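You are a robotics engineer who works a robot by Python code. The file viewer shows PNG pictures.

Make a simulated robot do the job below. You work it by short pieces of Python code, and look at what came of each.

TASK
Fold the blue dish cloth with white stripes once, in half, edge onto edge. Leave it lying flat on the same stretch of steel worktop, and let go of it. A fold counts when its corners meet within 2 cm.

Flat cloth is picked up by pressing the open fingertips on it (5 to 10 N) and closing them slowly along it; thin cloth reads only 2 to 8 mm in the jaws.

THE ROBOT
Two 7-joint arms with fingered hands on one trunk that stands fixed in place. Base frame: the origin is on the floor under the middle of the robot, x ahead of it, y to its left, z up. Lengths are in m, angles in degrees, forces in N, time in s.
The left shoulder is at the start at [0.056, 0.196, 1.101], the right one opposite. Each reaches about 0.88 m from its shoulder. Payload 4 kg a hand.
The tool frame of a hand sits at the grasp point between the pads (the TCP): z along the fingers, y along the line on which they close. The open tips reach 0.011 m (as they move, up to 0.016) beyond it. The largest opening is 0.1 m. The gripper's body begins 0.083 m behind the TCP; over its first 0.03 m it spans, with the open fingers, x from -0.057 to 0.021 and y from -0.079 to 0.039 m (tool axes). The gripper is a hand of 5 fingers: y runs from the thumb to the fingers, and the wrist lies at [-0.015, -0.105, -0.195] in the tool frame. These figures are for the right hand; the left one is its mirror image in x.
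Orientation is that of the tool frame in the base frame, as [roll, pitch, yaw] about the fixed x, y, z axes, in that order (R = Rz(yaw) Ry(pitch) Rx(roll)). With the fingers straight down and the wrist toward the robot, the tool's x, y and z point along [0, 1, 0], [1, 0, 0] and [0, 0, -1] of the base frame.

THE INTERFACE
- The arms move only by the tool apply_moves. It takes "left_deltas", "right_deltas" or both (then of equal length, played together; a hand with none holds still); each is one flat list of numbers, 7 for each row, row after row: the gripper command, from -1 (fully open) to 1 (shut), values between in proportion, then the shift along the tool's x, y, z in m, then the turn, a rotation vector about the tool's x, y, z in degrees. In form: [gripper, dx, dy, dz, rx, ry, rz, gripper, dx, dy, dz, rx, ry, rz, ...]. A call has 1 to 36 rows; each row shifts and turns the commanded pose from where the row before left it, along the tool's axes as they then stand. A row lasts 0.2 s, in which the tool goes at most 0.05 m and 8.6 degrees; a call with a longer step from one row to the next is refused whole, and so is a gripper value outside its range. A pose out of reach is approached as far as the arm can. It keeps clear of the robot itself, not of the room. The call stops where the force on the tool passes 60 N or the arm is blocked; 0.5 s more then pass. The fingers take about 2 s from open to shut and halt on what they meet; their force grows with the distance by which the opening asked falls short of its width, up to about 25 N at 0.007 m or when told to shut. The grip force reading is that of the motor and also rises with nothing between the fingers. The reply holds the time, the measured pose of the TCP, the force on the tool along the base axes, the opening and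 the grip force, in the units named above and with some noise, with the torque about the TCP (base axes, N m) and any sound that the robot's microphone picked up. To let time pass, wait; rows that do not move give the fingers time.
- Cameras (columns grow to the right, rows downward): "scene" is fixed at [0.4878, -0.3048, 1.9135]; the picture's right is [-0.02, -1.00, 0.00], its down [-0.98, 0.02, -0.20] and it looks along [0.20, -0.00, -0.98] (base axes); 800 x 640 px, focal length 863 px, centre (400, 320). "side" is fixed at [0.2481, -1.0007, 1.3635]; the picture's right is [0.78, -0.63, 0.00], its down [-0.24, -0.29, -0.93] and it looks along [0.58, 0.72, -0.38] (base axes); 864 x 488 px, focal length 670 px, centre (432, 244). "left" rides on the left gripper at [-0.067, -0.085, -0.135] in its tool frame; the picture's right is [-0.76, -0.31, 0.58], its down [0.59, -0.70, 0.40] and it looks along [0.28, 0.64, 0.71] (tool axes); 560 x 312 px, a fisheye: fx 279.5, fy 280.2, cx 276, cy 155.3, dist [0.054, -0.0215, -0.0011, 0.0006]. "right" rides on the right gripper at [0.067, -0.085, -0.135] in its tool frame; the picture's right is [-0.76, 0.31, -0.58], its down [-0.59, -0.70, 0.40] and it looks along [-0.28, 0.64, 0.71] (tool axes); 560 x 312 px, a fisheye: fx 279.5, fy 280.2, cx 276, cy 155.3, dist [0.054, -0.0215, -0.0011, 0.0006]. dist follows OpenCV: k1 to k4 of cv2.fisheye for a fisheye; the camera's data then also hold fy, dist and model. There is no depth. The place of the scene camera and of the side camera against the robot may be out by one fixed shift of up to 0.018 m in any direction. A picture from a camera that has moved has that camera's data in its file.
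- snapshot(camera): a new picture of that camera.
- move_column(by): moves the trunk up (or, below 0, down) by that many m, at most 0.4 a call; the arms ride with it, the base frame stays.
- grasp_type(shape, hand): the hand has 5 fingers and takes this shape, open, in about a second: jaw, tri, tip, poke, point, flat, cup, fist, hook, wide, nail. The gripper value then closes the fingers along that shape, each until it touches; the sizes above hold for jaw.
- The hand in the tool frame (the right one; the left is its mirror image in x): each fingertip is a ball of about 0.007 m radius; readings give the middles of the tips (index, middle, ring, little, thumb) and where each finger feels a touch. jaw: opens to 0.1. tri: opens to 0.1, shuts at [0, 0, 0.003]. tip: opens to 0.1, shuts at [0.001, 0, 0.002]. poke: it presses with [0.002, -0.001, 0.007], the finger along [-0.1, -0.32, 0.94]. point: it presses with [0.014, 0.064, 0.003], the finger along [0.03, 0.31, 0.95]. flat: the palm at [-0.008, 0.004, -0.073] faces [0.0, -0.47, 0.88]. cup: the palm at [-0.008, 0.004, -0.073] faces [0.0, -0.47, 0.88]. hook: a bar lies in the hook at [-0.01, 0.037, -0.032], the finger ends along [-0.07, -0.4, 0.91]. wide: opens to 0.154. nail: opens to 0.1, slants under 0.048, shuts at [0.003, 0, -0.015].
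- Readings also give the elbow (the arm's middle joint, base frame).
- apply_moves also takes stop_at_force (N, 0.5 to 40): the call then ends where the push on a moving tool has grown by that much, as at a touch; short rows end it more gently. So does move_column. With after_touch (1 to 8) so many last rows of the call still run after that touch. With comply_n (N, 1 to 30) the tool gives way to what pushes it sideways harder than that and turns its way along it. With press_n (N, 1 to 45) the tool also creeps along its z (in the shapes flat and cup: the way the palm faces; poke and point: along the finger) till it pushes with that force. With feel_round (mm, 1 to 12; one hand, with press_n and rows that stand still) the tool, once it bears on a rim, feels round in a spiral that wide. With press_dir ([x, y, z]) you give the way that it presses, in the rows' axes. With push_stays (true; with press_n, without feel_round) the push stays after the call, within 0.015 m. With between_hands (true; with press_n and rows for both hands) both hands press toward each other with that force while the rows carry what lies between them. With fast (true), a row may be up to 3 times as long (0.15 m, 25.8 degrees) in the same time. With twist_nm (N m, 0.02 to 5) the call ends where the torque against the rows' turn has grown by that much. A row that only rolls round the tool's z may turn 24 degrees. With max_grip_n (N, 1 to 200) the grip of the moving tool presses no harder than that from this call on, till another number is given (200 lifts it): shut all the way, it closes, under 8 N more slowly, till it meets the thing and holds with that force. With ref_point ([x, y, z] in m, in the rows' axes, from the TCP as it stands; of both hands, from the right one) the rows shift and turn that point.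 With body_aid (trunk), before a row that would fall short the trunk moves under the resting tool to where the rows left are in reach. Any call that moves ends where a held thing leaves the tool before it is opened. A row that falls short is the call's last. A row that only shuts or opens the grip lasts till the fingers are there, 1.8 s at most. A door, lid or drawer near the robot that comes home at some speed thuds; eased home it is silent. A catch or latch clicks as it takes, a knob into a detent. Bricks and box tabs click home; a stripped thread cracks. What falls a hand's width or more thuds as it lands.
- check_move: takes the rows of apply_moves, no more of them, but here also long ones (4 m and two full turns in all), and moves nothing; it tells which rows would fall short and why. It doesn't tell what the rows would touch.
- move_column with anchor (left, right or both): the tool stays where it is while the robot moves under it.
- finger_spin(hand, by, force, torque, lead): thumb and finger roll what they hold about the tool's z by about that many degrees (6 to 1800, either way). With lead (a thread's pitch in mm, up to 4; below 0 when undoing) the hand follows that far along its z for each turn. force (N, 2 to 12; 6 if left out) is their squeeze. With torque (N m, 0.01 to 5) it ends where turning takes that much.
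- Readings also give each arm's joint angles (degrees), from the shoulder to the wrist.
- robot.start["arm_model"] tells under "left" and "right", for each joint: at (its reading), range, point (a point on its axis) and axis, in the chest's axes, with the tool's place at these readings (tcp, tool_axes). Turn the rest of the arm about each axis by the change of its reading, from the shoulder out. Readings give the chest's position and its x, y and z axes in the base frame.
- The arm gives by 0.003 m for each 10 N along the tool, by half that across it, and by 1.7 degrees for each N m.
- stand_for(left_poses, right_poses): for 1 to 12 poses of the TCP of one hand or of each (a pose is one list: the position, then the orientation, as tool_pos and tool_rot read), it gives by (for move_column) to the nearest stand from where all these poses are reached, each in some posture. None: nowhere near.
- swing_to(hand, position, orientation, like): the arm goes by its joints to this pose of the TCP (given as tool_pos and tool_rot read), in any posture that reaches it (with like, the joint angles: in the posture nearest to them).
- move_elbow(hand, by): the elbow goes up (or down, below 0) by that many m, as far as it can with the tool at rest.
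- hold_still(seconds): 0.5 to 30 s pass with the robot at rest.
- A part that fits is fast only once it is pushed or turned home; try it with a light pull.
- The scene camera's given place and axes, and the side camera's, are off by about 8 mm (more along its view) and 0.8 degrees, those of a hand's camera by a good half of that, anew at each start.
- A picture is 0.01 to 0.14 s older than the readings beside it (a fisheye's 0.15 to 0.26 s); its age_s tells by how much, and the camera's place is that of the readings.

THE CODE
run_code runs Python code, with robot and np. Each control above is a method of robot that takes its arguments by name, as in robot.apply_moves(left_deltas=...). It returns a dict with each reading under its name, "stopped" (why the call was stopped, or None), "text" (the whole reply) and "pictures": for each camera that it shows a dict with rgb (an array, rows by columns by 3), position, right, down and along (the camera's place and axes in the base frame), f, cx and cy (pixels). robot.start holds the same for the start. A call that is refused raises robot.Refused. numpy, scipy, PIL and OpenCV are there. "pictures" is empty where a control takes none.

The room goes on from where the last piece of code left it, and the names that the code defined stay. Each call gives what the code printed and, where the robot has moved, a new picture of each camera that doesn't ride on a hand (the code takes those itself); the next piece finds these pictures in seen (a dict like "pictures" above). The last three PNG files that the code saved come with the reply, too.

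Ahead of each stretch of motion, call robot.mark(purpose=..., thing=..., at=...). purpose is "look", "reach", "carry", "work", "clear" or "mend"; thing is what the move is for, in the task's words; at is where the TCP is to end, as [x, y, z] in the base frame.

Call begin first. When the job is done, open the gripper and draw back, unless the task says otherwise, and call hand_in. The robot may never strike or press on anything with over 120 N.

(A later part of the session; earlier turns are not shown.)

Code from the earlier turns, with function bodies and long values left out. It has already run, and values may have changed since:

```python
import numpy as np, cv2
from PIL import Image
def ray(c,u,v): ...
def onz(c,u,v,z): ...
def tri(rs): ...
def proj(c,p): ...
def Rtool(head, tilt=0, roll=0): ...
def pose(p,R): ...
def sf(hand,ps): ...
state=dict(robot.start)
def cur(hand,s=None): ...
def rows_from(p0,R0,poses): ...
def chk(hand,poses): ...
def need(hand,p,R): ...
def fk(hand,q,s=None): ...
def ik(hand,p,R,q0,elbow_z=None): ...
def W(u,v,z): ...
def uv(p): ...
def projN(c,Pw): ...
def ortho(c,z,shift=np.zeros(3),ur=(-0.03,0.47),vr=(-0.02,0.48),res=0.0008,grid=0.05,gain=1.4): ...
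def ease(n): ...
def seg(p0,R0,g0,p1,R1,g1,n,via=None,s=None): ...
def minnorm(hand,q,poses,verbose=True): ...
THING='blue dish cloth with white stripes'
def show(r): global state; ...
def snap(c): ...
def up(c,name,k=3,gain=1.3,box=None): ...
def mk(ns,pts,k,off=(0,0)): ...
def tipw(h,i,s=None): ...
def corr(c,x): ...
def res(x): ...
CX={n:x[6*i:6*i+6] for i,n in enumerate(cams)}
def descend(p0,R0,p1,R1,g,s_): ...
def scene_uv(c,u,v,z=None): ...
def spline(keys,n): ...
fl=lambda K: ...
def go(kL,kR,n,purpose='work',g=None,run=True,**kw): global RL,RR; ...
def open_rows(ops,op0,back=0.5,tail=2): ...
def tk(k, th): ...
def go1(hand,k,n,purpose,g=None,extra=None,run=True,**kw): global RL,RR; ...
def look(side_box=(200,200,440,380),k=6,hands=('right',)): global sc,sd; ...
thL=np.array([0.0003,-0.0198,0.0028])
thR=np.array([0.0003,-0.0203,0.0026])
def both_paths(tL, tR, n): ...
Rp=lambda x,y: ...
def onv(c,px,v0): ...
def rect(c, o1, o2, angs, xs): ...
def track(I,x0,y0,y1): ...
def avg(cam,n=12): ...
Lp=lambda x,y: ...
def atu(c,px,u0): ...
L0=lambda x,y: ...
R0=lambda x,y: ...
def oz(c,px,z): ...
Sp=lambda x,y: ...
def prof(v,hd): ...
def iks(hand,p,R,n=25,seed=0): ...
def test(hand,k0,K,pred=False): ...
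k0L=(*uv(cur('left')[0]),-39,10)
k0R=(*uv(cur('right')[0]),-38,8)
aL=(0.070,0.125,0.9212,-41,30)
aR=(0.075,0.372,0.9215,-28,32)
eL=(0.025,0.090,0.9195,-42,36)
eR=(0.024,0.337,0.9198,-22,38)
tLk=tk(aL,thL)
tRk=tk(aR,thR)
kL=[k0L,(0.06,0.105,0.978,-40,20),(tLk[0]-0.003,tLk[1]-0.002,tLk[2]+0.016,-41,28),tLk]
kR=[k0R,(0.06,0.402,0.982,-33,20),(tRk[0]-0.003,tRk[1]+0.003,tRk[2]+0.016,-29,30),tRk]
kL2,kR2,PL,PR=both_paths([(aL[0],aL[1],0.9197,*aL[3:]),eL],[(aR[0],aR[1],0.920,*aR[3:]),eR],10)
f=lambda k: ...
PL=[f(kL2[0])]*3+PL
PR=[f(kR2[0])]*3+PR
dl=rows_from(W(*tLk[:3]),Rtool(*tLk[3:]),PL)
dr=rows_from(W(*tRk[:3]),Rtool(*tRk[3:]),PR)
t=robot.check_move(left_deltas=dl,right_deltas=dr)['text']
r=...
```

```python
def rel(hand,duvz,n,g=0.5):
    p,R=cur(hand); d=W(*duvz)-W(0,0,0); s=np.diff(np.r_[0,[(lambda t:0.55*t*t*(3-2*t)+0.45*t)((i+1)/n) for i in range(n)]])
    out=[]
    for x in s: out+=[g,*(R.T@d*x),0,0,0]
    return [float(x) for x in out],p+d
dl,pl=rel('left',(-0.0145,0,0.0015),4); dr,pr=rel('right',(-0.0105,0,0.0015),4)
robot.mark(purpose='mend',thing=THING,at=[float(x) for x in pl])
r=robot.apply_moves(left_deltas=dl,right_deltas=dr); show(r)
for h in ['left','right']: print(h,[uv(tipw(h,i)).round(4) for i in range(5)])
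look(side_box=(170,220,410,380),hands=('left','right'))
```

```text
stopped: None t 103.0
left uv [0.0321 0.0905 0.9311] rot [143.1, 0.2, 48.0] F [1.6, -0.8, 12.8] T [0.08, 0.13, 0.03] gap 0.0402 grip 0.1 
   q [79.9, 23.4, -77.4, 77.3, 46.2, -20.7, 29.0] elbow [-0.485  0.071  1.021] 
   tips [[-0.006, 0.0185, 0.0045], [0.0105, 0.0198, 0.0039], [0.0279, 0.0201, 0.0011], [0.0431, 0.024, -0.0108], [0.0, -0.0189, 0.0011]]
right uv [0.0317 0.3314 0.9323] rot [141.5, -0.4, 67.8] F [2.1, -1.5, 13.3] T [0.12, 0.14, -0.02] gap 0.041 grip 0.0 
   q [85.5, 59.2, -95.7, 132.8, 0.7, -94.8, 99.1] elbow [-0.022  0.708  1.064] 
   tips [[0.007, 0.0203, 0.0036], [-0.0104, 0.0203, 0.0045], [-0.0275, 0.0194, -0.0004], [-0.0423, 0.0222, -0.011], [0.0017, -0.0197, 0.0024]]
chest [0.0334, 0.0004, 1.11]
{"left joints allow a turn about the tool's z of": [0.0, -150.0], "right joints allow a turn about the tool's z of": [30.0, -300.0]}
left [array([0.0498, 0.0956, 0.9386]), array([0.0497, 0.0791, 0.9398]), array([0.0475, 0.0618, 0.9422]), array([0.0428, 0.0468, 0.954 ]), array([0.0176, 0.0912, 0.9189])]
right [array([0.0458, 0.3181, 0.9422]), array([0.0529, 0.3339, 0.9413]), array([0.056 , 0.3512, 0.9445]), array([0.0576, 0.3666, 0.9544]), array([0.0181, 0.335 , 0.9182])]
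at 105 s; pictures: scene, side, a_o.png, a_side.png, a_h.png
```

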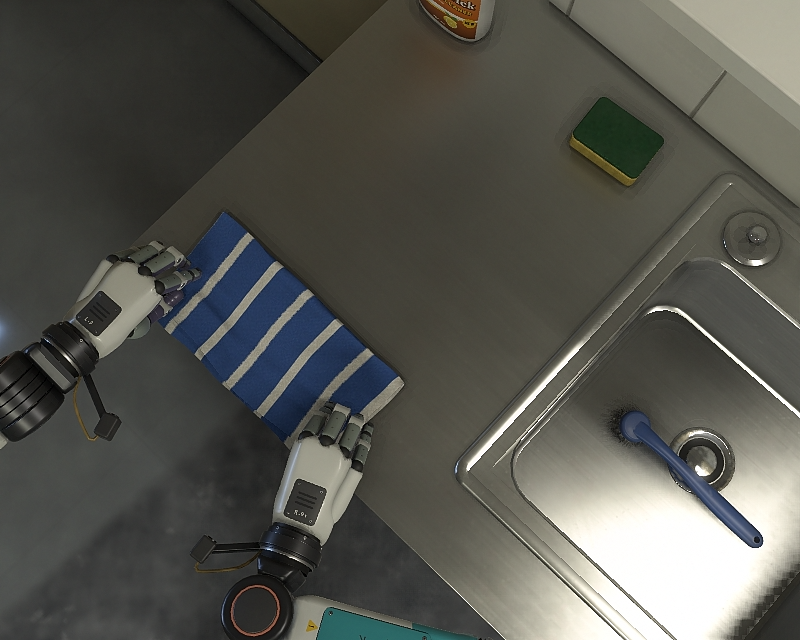

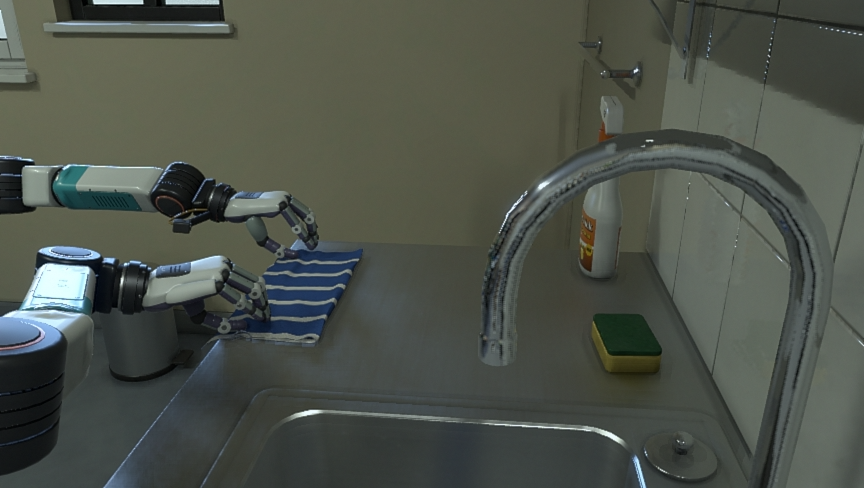

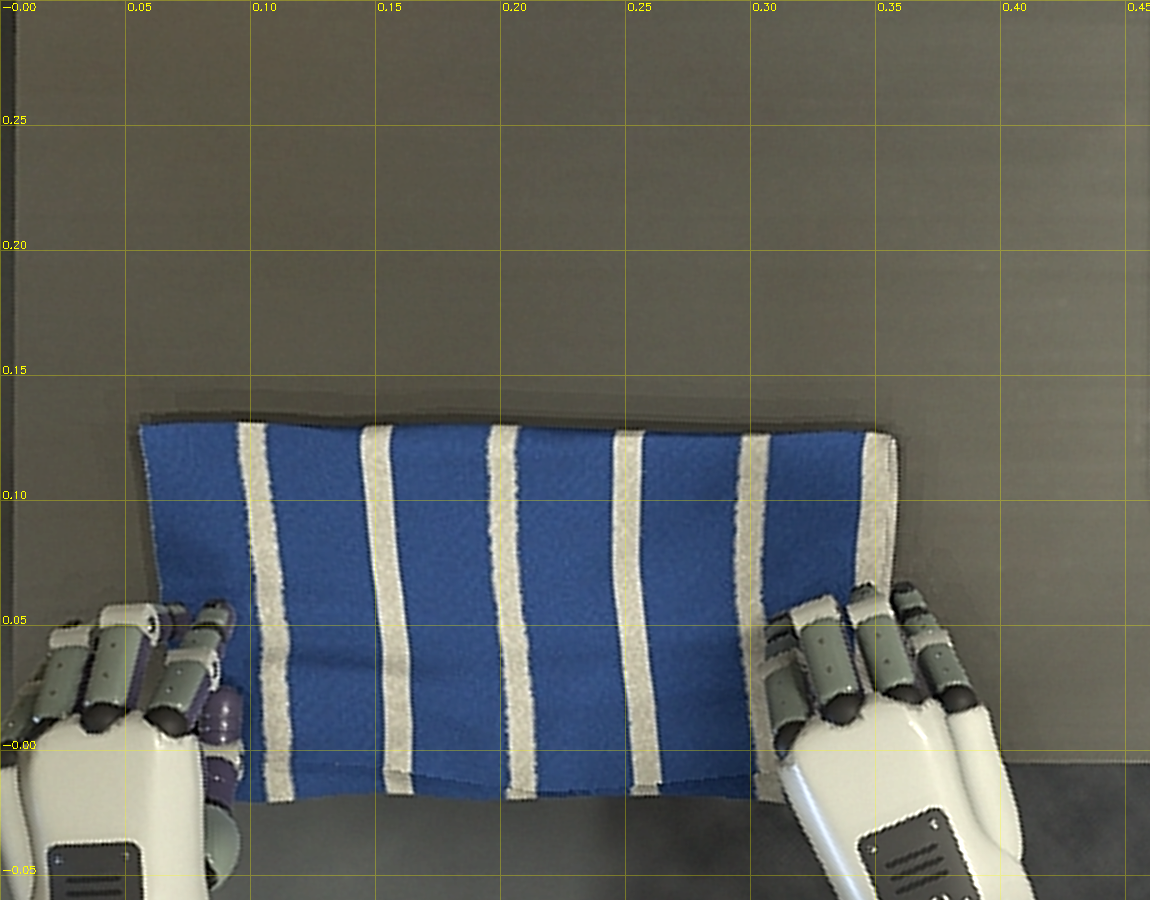

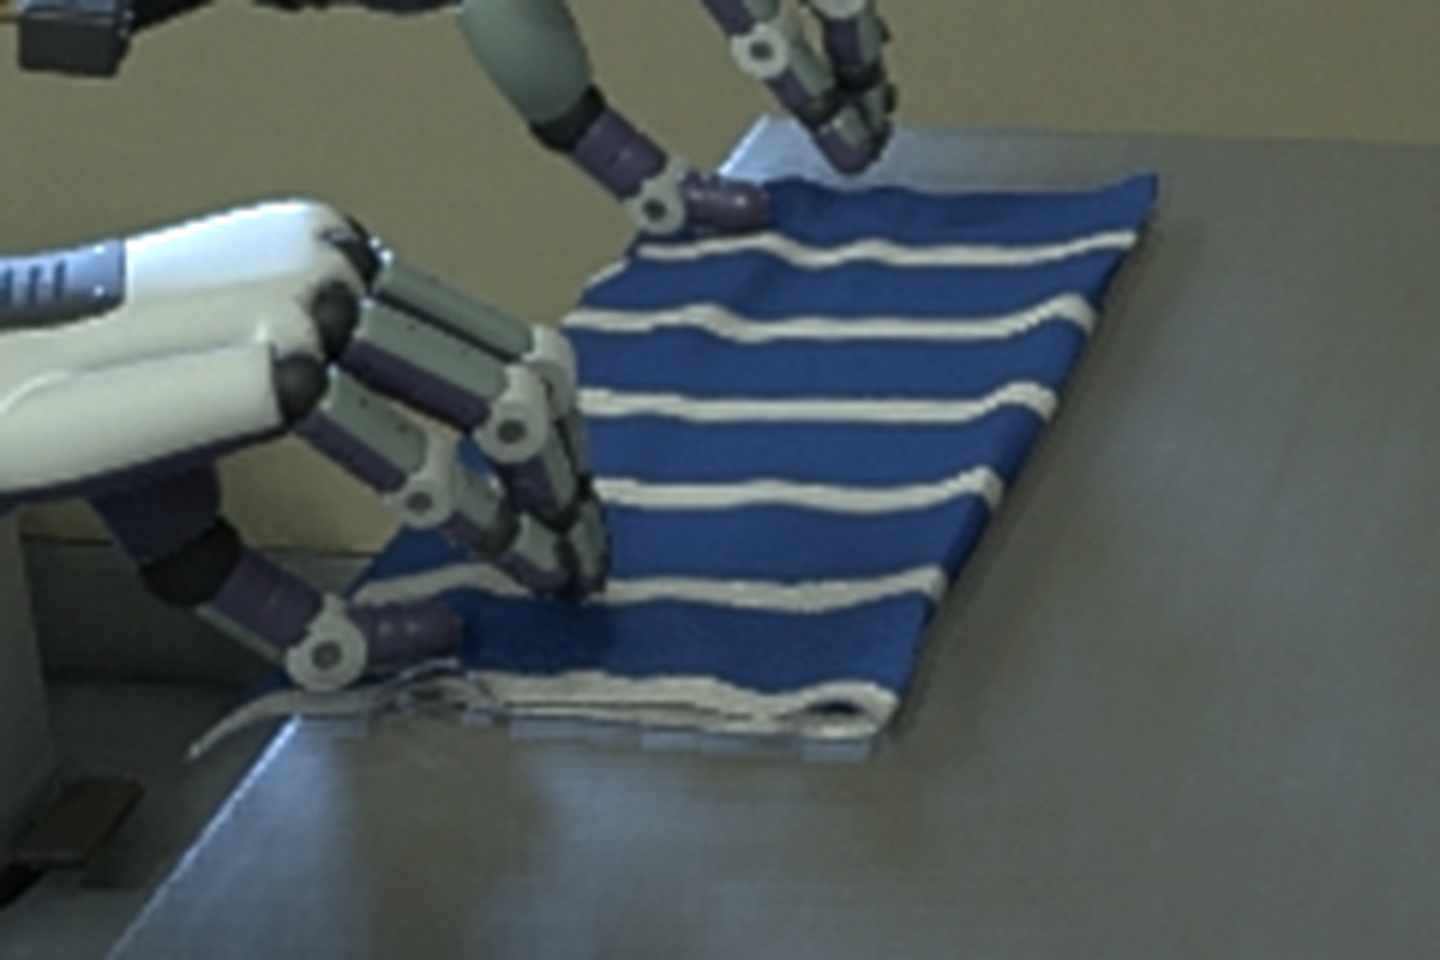

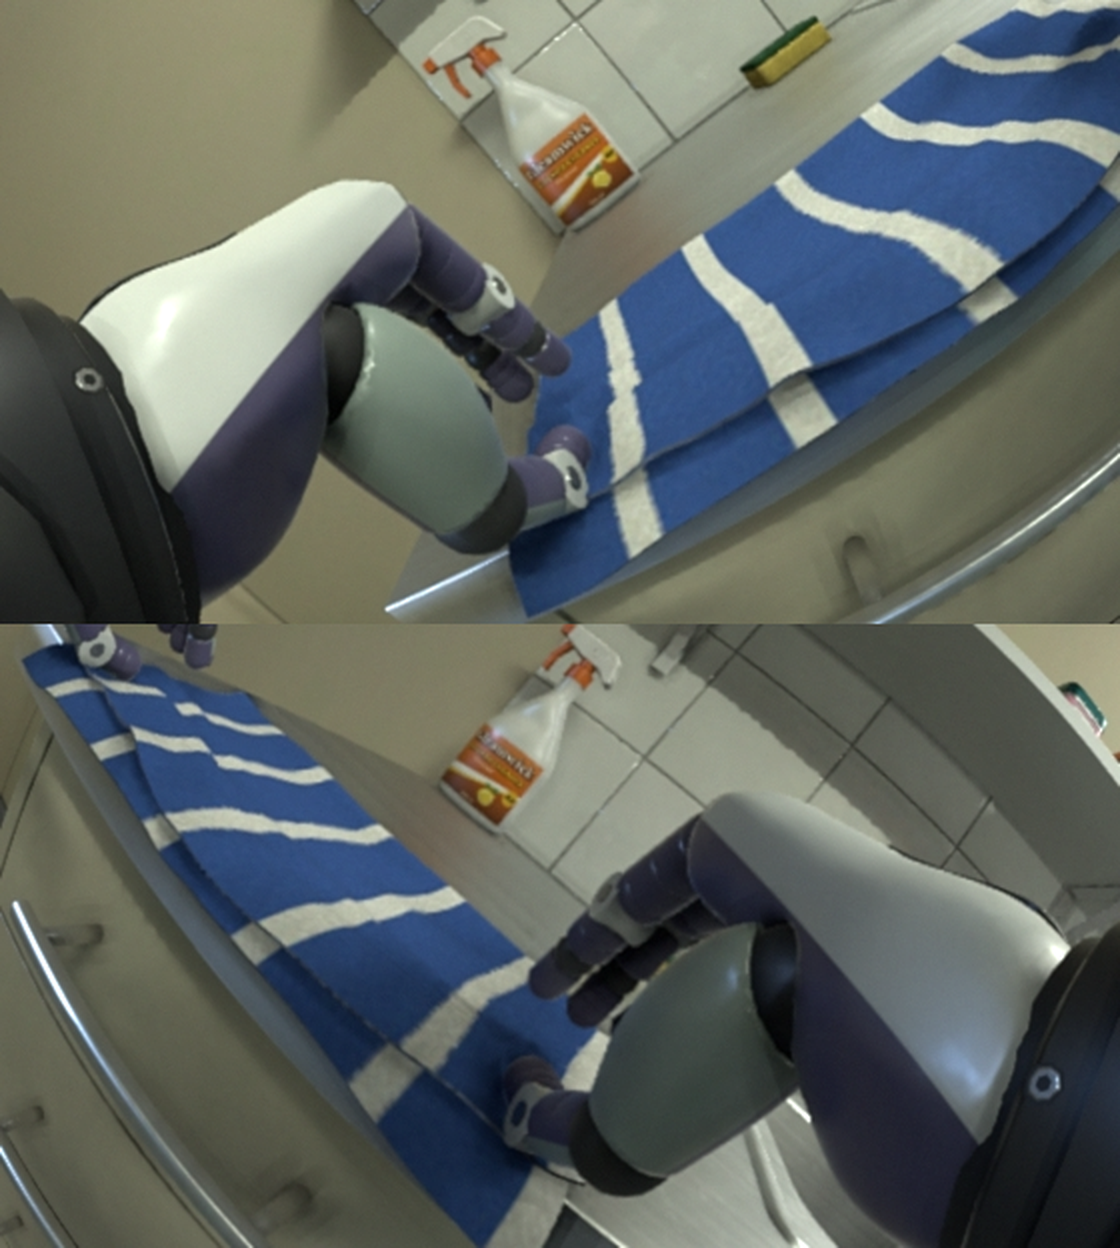

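```python
pL=uv(cur('left')[0]); pR=uv(cur('right')[0])
k0L=(pL[0],pL[1],pL[2]-0.003,-42,36); k0R=(pR[0],pR[1],pR[2]-0.003,-22,38)
wL=(-0.033,0.081,0.906,-42,60); wR=(-0.033,0.350,0.906,-18,60)
kL=[k0L,(pL[0]-0.002,pL[1],0.950,-42,41),(0.0,0.086,0.957,-42,52),(-0.031,0.082,0.940,-42,58),wL]
kR=[k0R,(pR[0]-0.002,pR[1]+0.002,0.951,-21,44),(0.0,0.342,0.957,-19,55),(-0.031,0.348,0.940,-18,60),wR]
g=[0.5]*4+list(np.linspace(0.47,0.3,8))
r=go(kL,kR,12,'mend',g=g)
for h in ['left','right']: print(h,[uv(tipw(h,i)).round(4) for i in range(5)])
look(side_box=(130,220,370,400),hands=('left','right'))
```

```text
every row is in reach
stopped: None t 107.8
left uv [-0.0324  0.0785  0.8971] rot [119.7, 0.2, 47.7] F [0.0, -0.1, -0.6] T [-0.02, 0.0, -0.02] gap 0.0329 grip 0.1 
   q [49.1, 27.9, -51.0, 87.2, 19.3, 0.3, 29.0] elbow [-0.57   0.111  0.884] 
   tips [[-0.0065, 0.0257, 0.0041], [0.0109, 0.0254, 0.0041], [0.0282, 0.0254, -0.0011], [0.0434, 0.0273, -0.0107], [-0.0003, -0.0247, 0.0029]]
right uv [-0.0342  0.3496  0.8996] rot [120.0, 0.0, 72.0] F [-0.7, -0.2, 0.2] T [0.02, 0.03, -0.04] gap 0.034 grip 0.0 
   q [67.2, 55.3, -103.0, 136.5, -43.5, -106.6, 100.2] elbow [-0.038  0.706  0.99 ] 
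   tips [[0.0063, 0.025, 0.003], [-0.0113, 0.0247, 0.0041], [-0.027, 0.0254, 0.0006], [-0.0424, 0.0273, -0.0122], [-0.0005, -0.0248, 0.0028]]
chest [0.0357, -0.0002, 1.1054]
{"left joints allow a turn about the tool's z of": [280.0, -50.0], "right joints allow a turn about the tool's z of": [130.0, -290.0]}
left [array([-0.0159,  0.0843,  0.9174]), array([-0.0167,  0.0669,  0.9171]), array([-0.0219,  0.0498,  0.9196]), array([-0.03  ,  0.0349,  0.926 ]), array([-0.0421,  0.0793,  0.8742])]
right [array([-0.0235,  0.3372,  0.9198]), array([-0.0149,  0.3526,  0.9189]), array([-0.0103,  0.3678,  0.9213]), array([-0.0125,  0.3861,  0.9293]), array([-0.0429,  0.3545,  0.8767])]
at 108 s; pictures: scene, side, a_o.png, a_side.png, a_h.png
```

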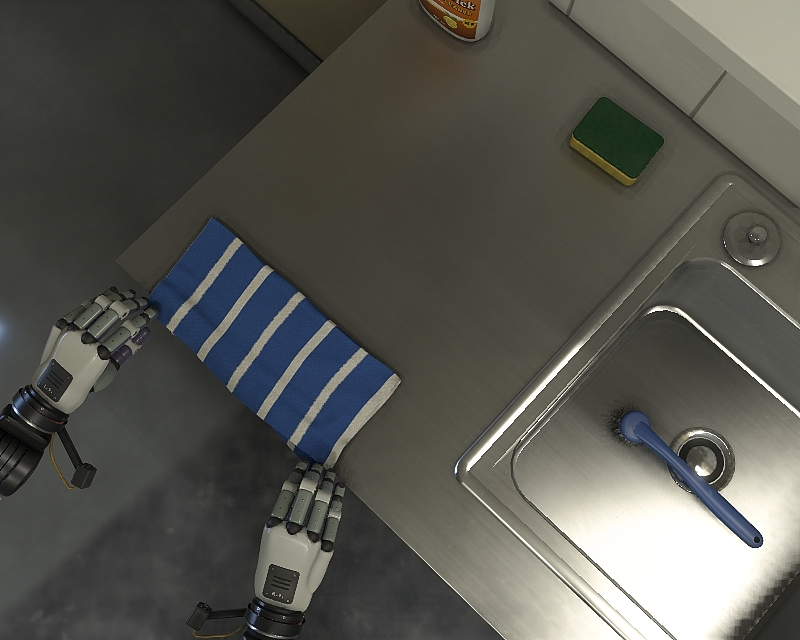

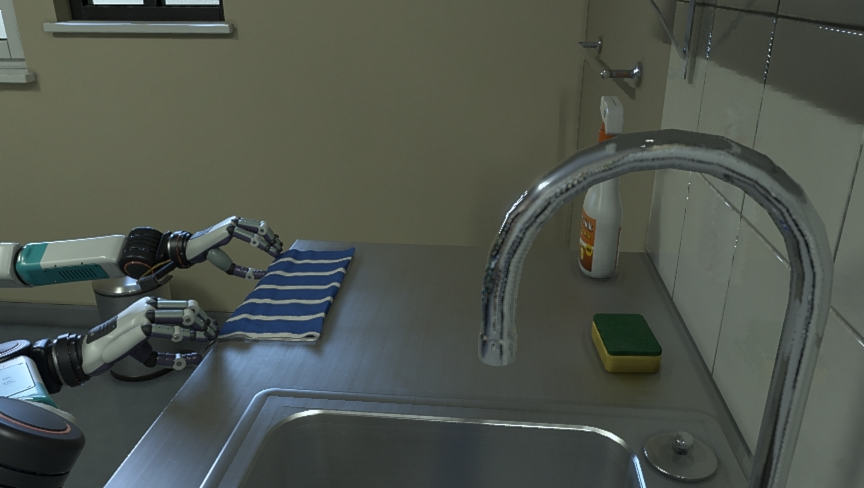

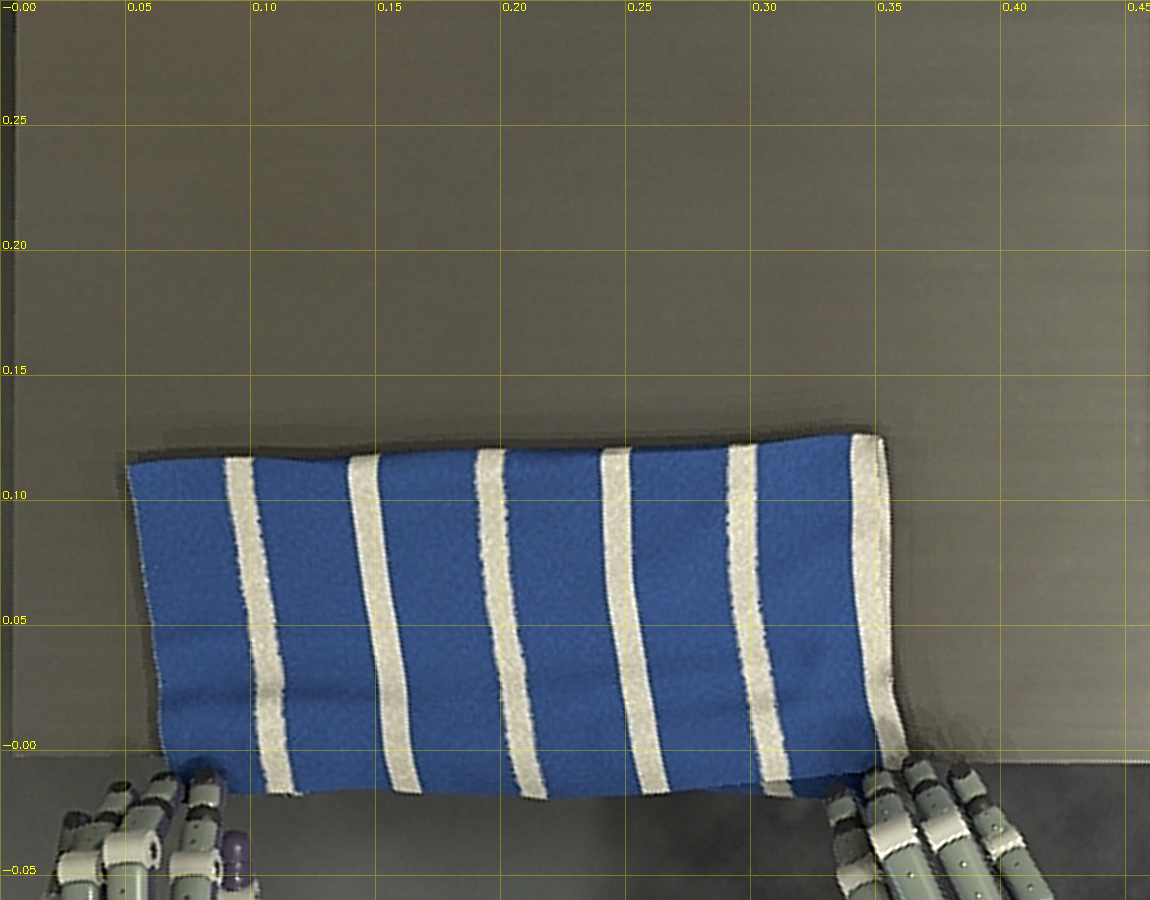

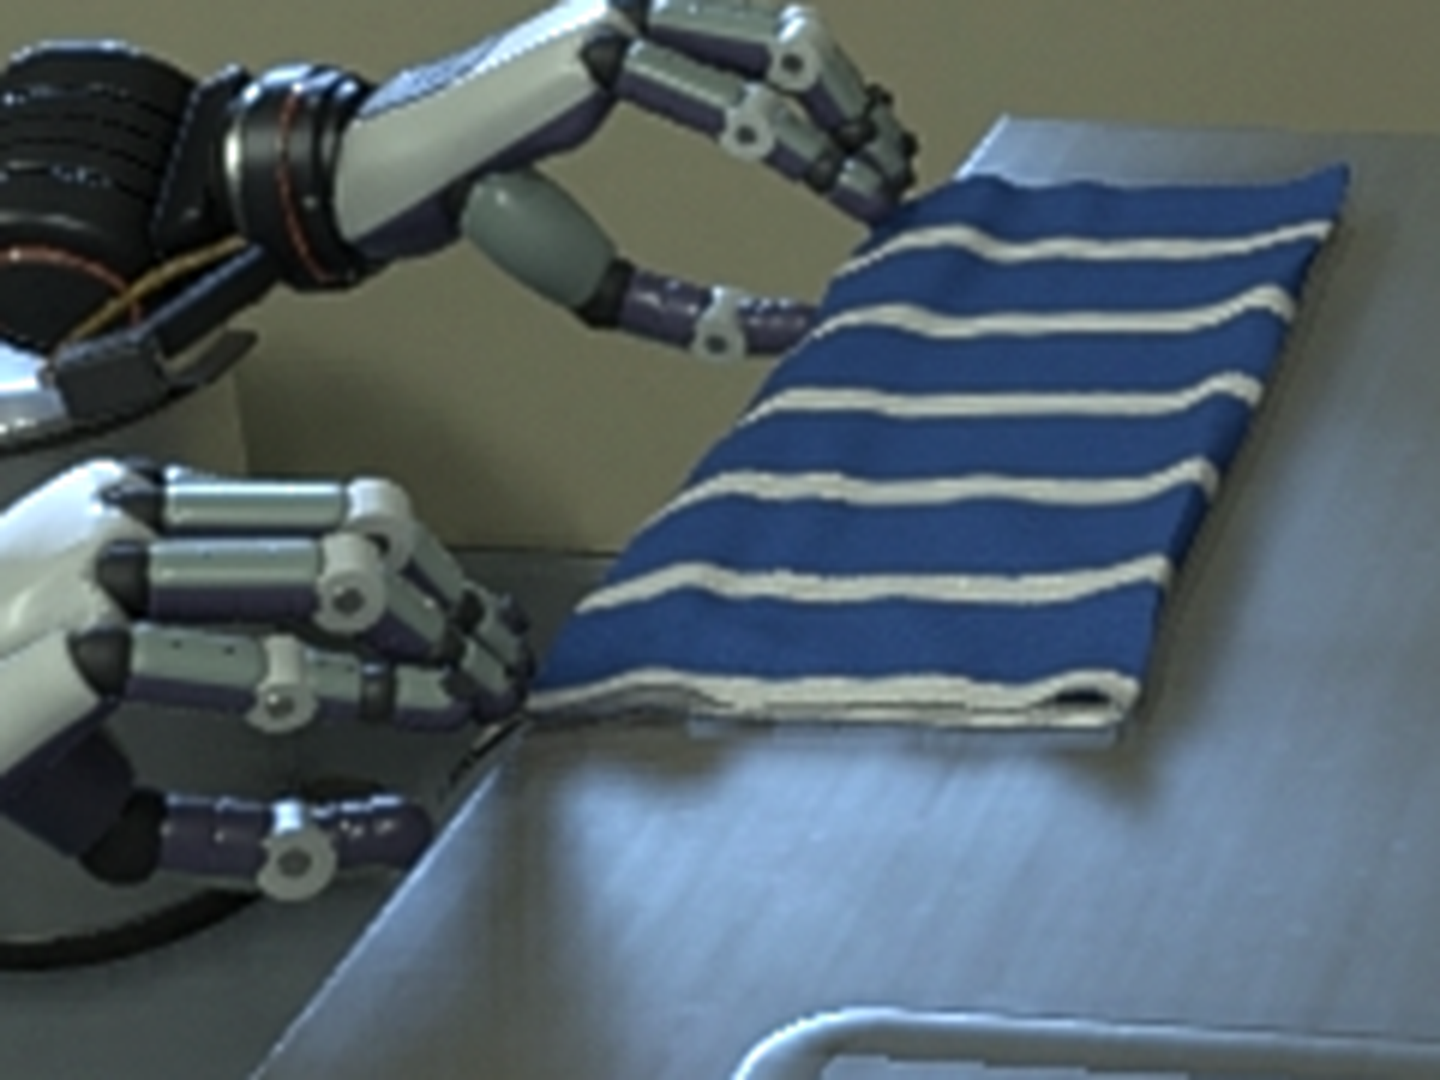

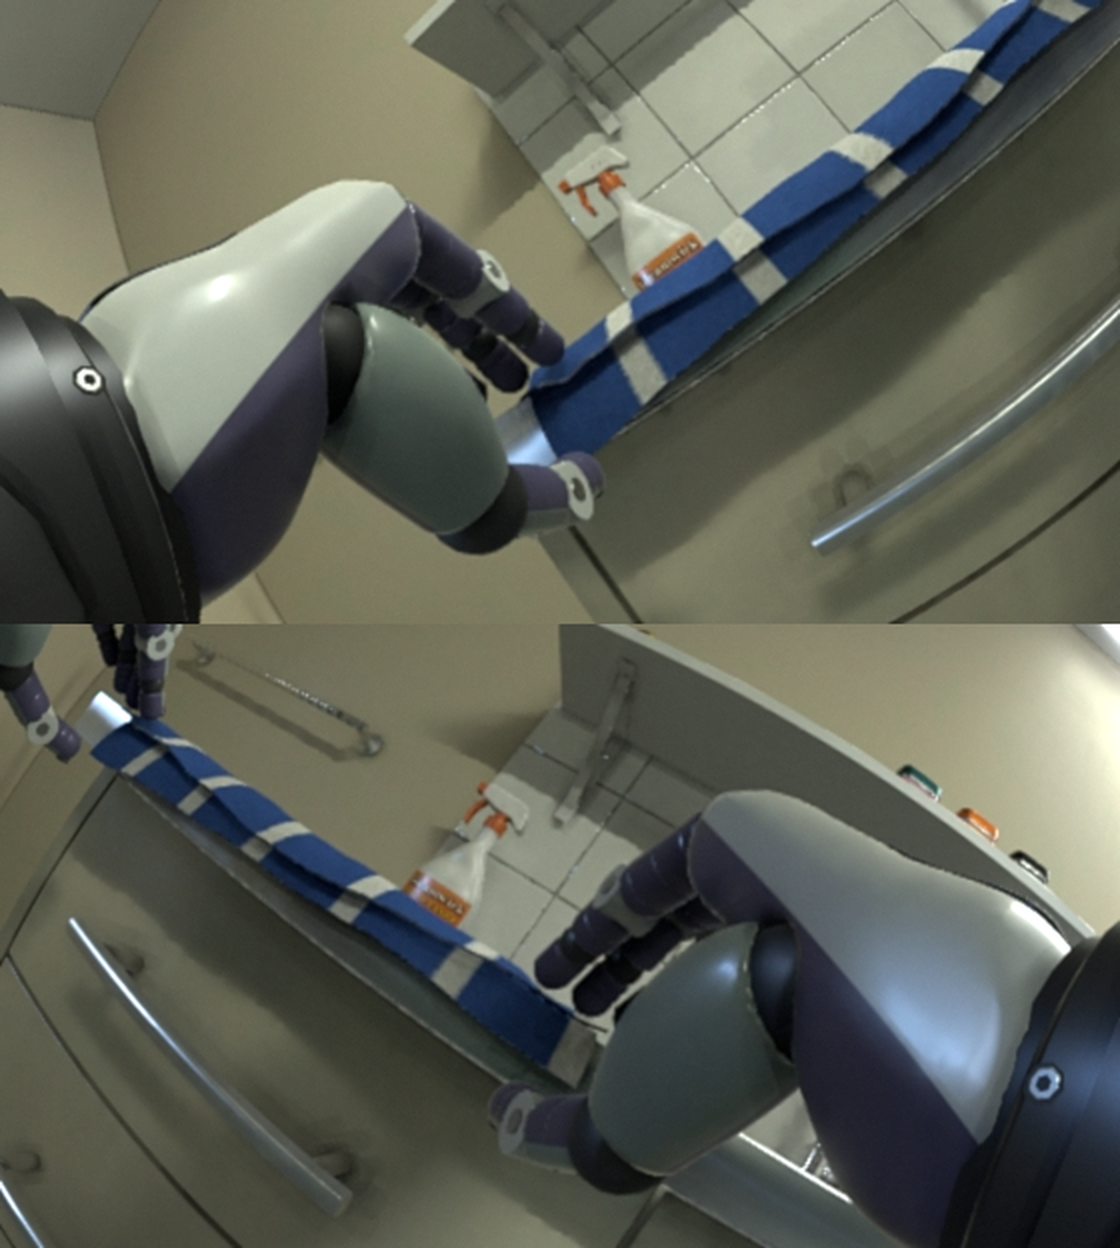

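```python
la=avg('left',6); ra=avg('right',6); sca=avg('scene',6); sda=avg('side',6)
up(la,'a_l.png',10,1.7,(235,135,365,255))
A=Image.fromarray(np.clip(ra['rgb']*1.9,0,255).astype(np.uint8))
i1=A.crop((20,20,120,110)).resize((800,720),Image.LANCZOS); i2=A.crop((205,150,315,260)).resize((880,880),Image.LANCZOS)
im=Image.new('RGB',(1680,880)); im.paste(i1,(0,0)); im.paste(i2,(800,0)); im.save('a_r.png')
up(sda,'a_side.png',16,2.0,(180,320,260,375))
cl=corr(la,CX['left']); cr=corr(ra,CX['right']); cs=corr(sda,CX['side']); cc=corr(sca,CX['scene'])
print(uv(cl['position']),uv(cr['position']))
```

```text
[-0.19546917  0.15629251  0.88298583] [-0.2035741   0.36362858  0.89169819]
at 108 s; pictures: a_l.png, a_r.png, a_side.png
```

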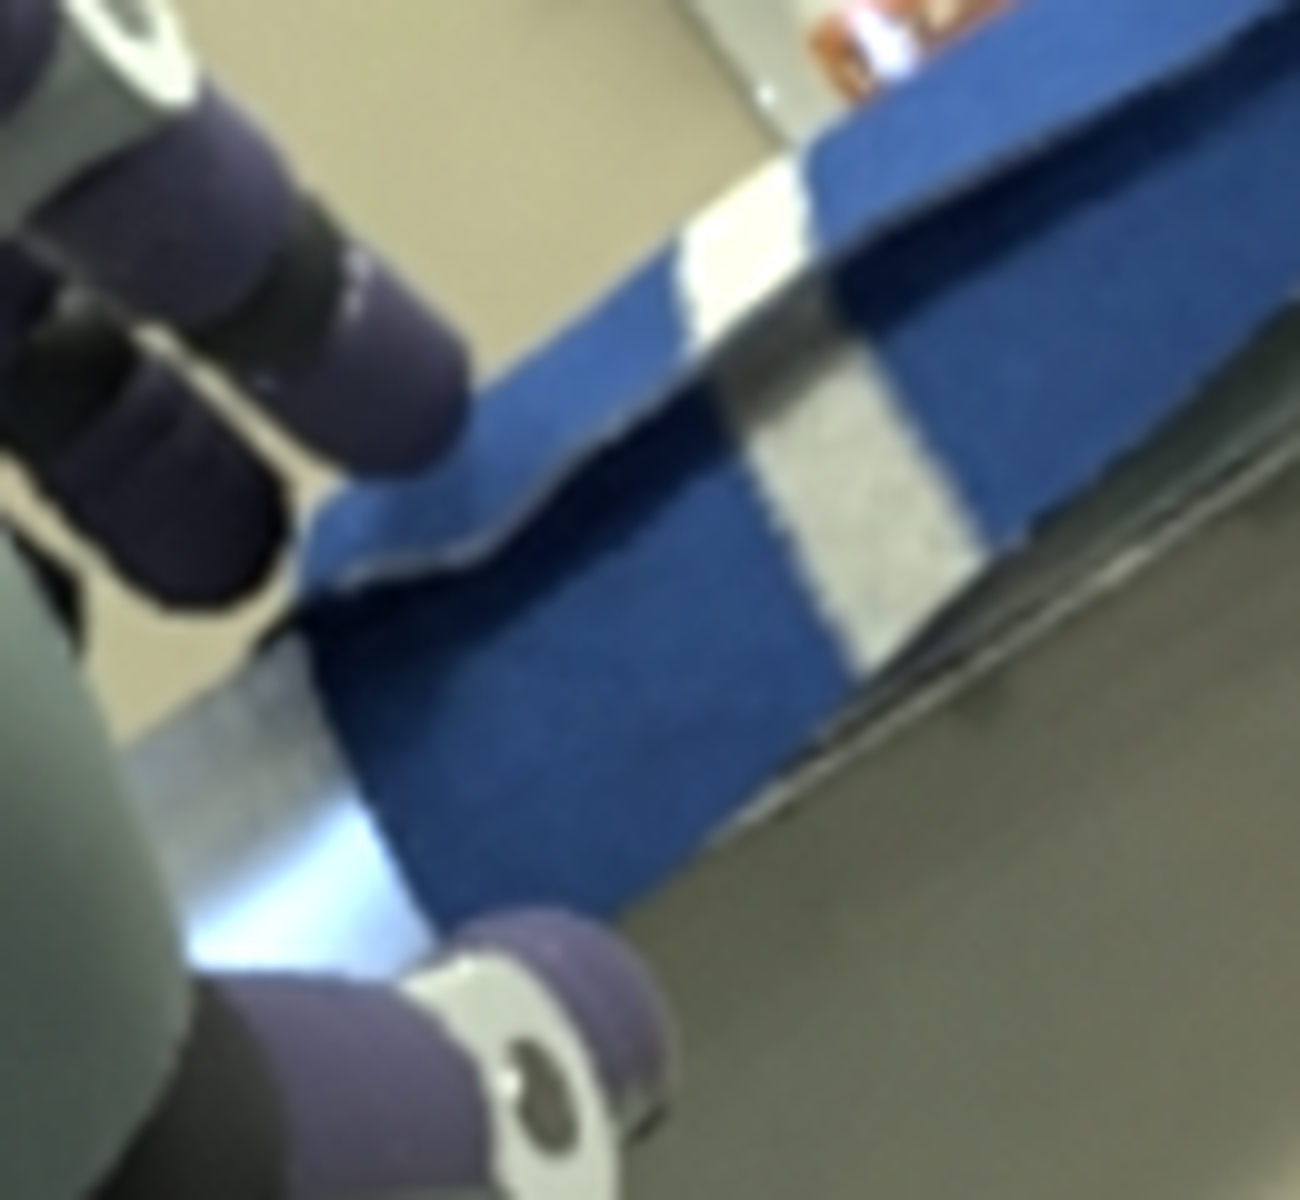

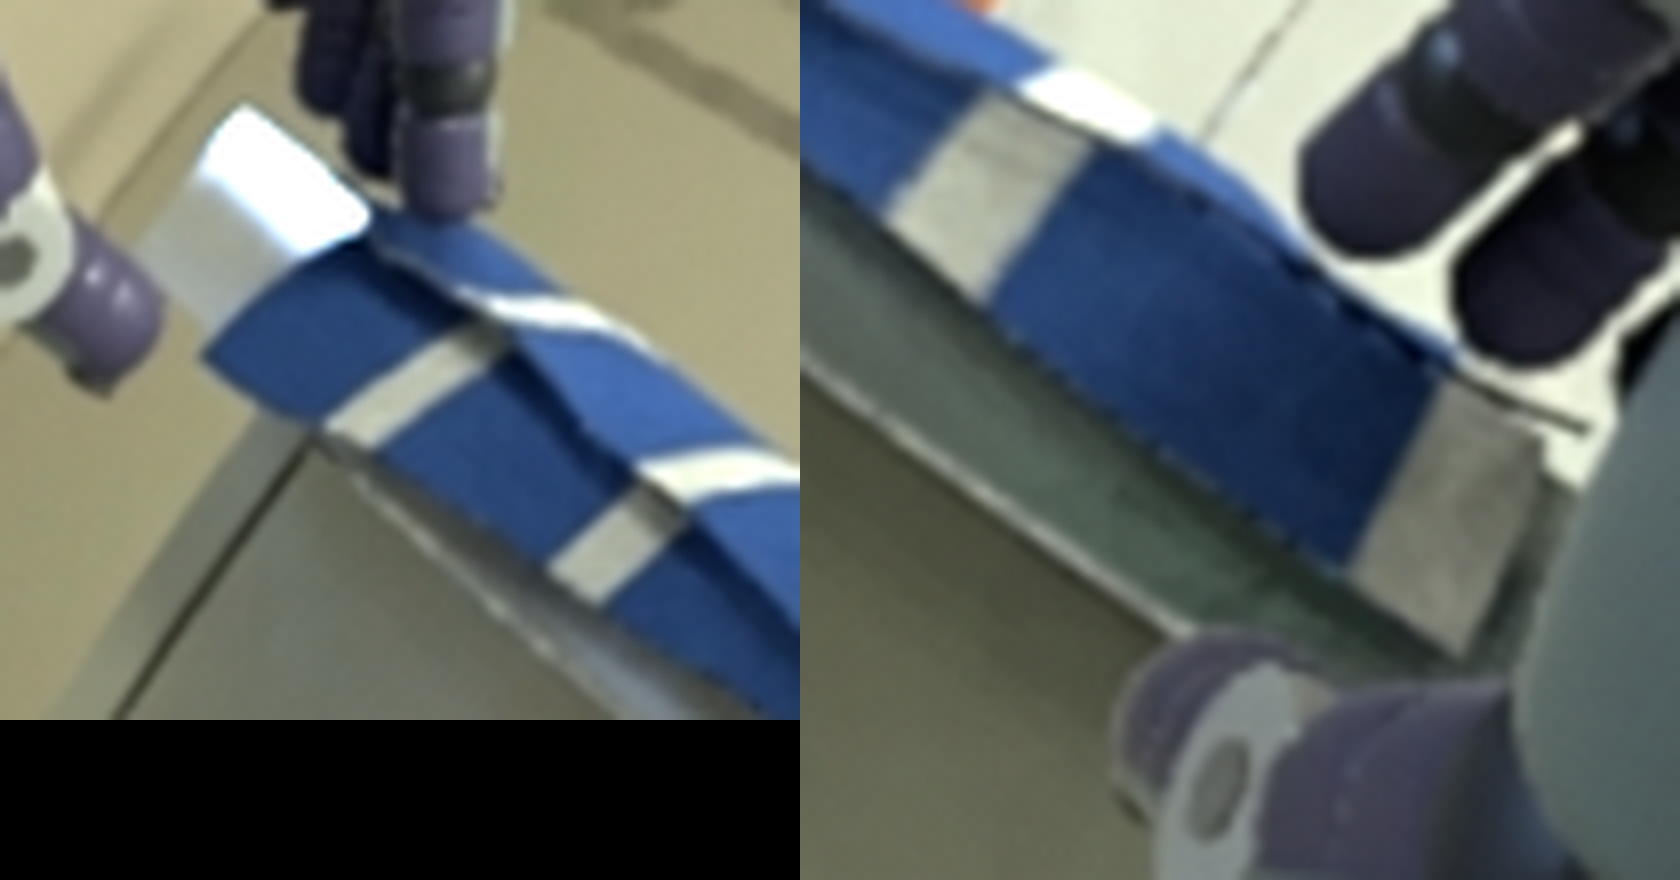

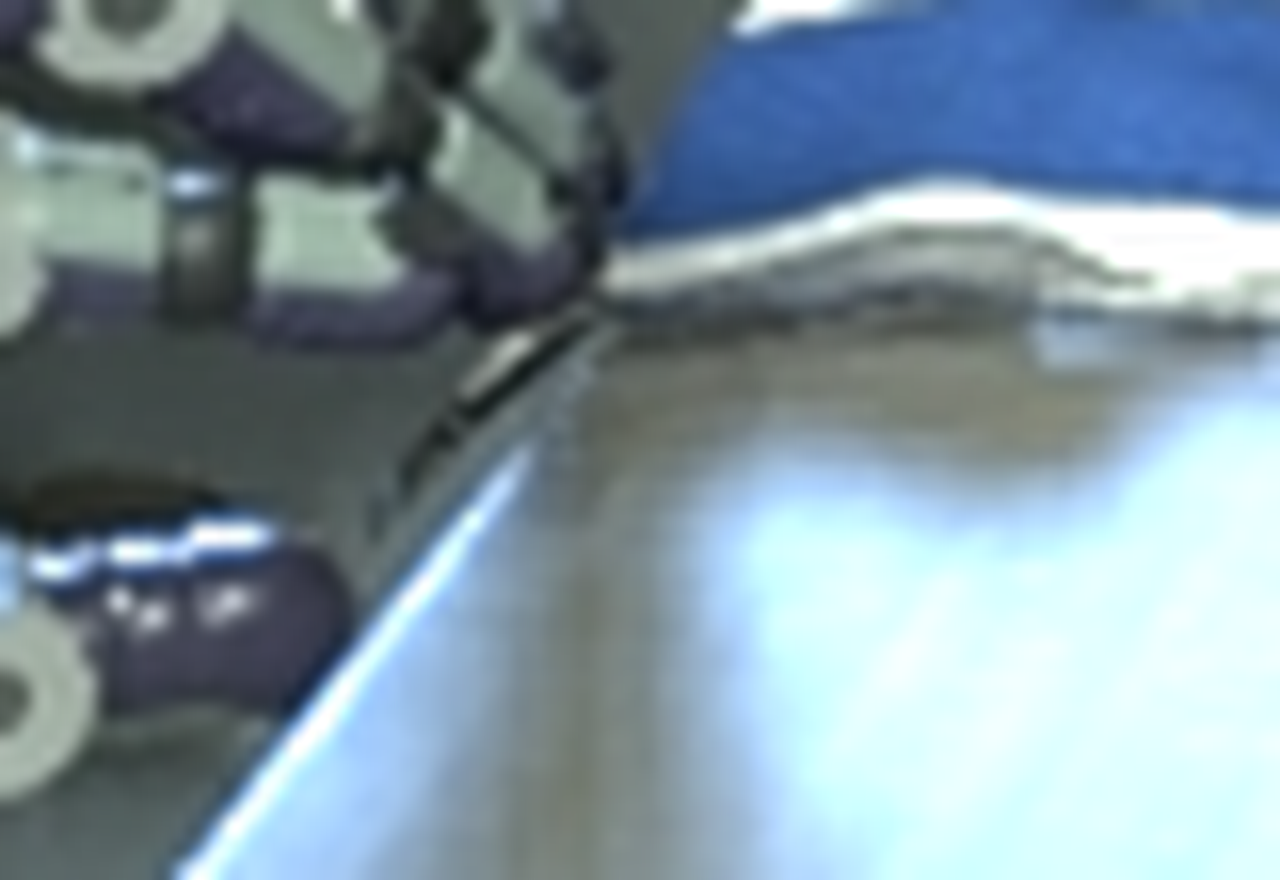

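```python
Lp=lambda x,y:(235+x/10,135+y/10); R1=lambda x,y:(20+x/8,20+y/8); R2=lambda x,y:(205+(x-800)/8,150+y/8); Sp=lambda x,y:(180+x/16,320+y/16)
def T(nm,*rs):
    p,e=tri(list(rs)); print(nm,uv(p).round(4),np.round(e,4))
T('bottom S1 left',ray(cl,*Lp(868,680)),ray(cr,*R1(328,425)))
T('bottom S1 right',ray(cl,*Lp(985,560)),ray(cr,*R1(372,452)))
T('top S1 left',ray(cl,*Lp(700,358)),ray(cr,*R1(455,292)))
T('top S1 right',ray(cl,*Lp(820,262)),ray(cr,*R1(510,322)))
T('A',ray(cl,*Lp(298,598)),ray(cr,*R1(368,238)))
T('B approx',ray(cl,*Lp(500,1010)),ray(cr,*R1(200,355)))
print('B on v',onv(cr,R1(200,355),0.069),onv(cr,R1(200,355),0.072))
T('C',ray(cr,*R2(1462,655)),ray(cs,*Sp(378,535)))
print('C on u',atu(cr,R2(1462,655),-0.022),'S6 inner',atu(cr,R2(1345,572),-0.022),'S5',atu(cr,R2(985,305),-0.02))
print('D on u',atu(cr,R2(1590,432),-0.005))
T('L thumb vis',ray(cl,*Lp(560,1020)),ray(cr,*R1(112,335)))
print('edge z',atu(cl,Lp(200,700),-0.002),atu(cl,Lp(1000,640),0.0))
```

```text
bottom S1 left [-0.0167  0.1026  0.8803] [0.0023 0.0023]
bottom S1 right [-0.0162  0.1137  0.8819] [0.0017 0.0017]
top S1 left [-0.0152  0.105   0.9039] [0.0018 0.0018]
top S1 right [-0.0123  0.1149  0.905 ] [0.0022 0.0022]
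A [-0.0062  0.0663  0.9055] [0.0006 0.0006]
B approx [-0.0174  0.0672  0.8752] [0.0025 0.0025]
B on v [-0.0184  0.069   0.8778] [-0.0203  0.072   0.878 ]
C [-0.0252  0.3655  0.8915] [0.0006 0.0006]
C on u [-0.022   0.3659  0.891 ] S6 inner [-0.022   0.3544  0.8914] S5 [-0.02    0.3169  0.8928]
D on u [-0.005   0.3648  0.9136]
L thumb vis [-0.0395  0.0813  0.8725] [0.0009 0.0009]
edge z [-0.002   0.0523  0.9046] [0.     0.1074 0.8746]
at 108 s; pictures: none, as the robot has not moved
```

```python
def thumb_rows(hand,pts,ori):
    p0,R0=cur(hand); R=Rtool(*ori); path=[]
    for (u,v,z,g) in pts:
        path.append((g,W(u,v,z)-R@np.array([0,-(0.0322-0.025*g),0.0028]),R))
    return rows_from(p0,R,path),path
TL=[(-0.042,0.080,0.873,0.12),(-0.039,0.081,0.869,-0.06),(-0.033,0.082,0.866,-0.2),(-0.024,0.083,0.8645,-0.2),(-0.016,0.084,0.8645,-0.2),(-0.0115,0.084,0.866,-0.2)]
TR=[(-0.042,0.354,0.8765,0.15),(-0.039,0.354,0.876,0.0),(-0.033,0.353,0.875,-0.05),(-0.026,0.3525,0.875,-0.05),(-0.020,0.352,0.8755,-0.05),(-0.0165,0.352,0.877,-0.05)]
dl,PL=thumb_rows('left',TL,(-42,60)); dr,PR=thumb_rows('right',TR,(-18,60))
print(np.array(dl).reshape(-1,7).round(4))
t=robot.check_move(left_deltas=dl,right_deltas=dr)['text']; print(t.split('\n')[0])
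if 'every row is in reach' in t:
    robot.mark(purpose='mend',thing=THING,at=[float(x) for x in PL[-1][1]])
    r=robot.apply_moves(left_deltas=dl,right_deltas=dr); show(r)
    for h in ['left','right']: print(h,[uv(tipw(h,i)).round(4) for i in range(5)])
    look(side_box=(150,230,330,400),k=7,hands=('left','right'))
```

```text
[[ 0.12   -0.001   0.0035  0.0009  0.      0.      0.    ]
 [-0.06   -0.0011  0.0025  0.0046  0.      0.      0.    ]
 [-0.2    -0.0013  0.0039  0.0067  0.      0.      0.    ]
 [-0.2    -0.0014  0.0032  0.0085  0.      0.      0.    ]
 [-0.2    -0.0014  0.004   0.0069  0.      0.      0.    ]
 [-0.2    -0.0002  0.0035  0.0031  0.      0.      0.    ]]
every row is in reach
stopped: None t 109.4
left uv [0.005  0.0836 0.901 ] rot [119.8, 0.1, 47.8] F [-0.2, 0.1, -0.1] T [0.01, 0.0, -0.01] gap 0.0614 grip 0.1 
   q [52.9, 22.5, -52.7, 80.4, 19.0, 0.7, 28.7] elbow [-0.537  0.12   0.892] 
   tips [[-0.0055, 0.036, 0.0039], [0.011, 0.0374, 0.0042], [0.0281, 0.037, -0.0006], [0.0428, 0.0378, -0.0138], [0.0006, -0.0381, 0.003]]
right uv [-9.000e-04  3.438e-01  9.081e-01] rot [120.0, 0.0, 72.0] F [0.7, 0.6, -0.2] T [-0.03, 0.03, -0.01] gap 0.053 grip 0.1 
   q [69.1, 58.2, -100.4, 133.9, -39.8, -100.6, 102.0] elbow [-0.037  0.718  1.001] 
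   tips [[0.0059, 0.0328, 0.0034], [-0.011, 0.0325, 0.0036], [-0.0269, 0.0342, -0.0002], [-0.0431, 0.0353, -0.0133], [-0.0001, -0.0332, 0.003]]
chest [0.0354, -0.0002, 1.1054]
{"left joints allow a turn about the tool's z of": [280.0, -50.0], "right joints allow a turn about the tool's z of": [140.0, -290.0]}
left [array([0.0264, 0.0882, 0.9303]), array([0.0267, 0.0717, 0.9313]), array([0.0216, 0.0548, 0.9334]), array([0.0099, 0.0405, 0.9406]), array([-0.0114,  0.0838,  0.8664])]
right [array([0.0138, 0.3299, 0.9348]), array([0.0214, 0.345 , 0.9344]), array([0.0263, 0.3603, 0.9378]), array([0.0239, 0.3796, 0.9453]), array([-0.0133,  0.3502,  0.8778])]
at 109 s; pictures: scene, side, a_o.png, a_side.png, a_h.png
```

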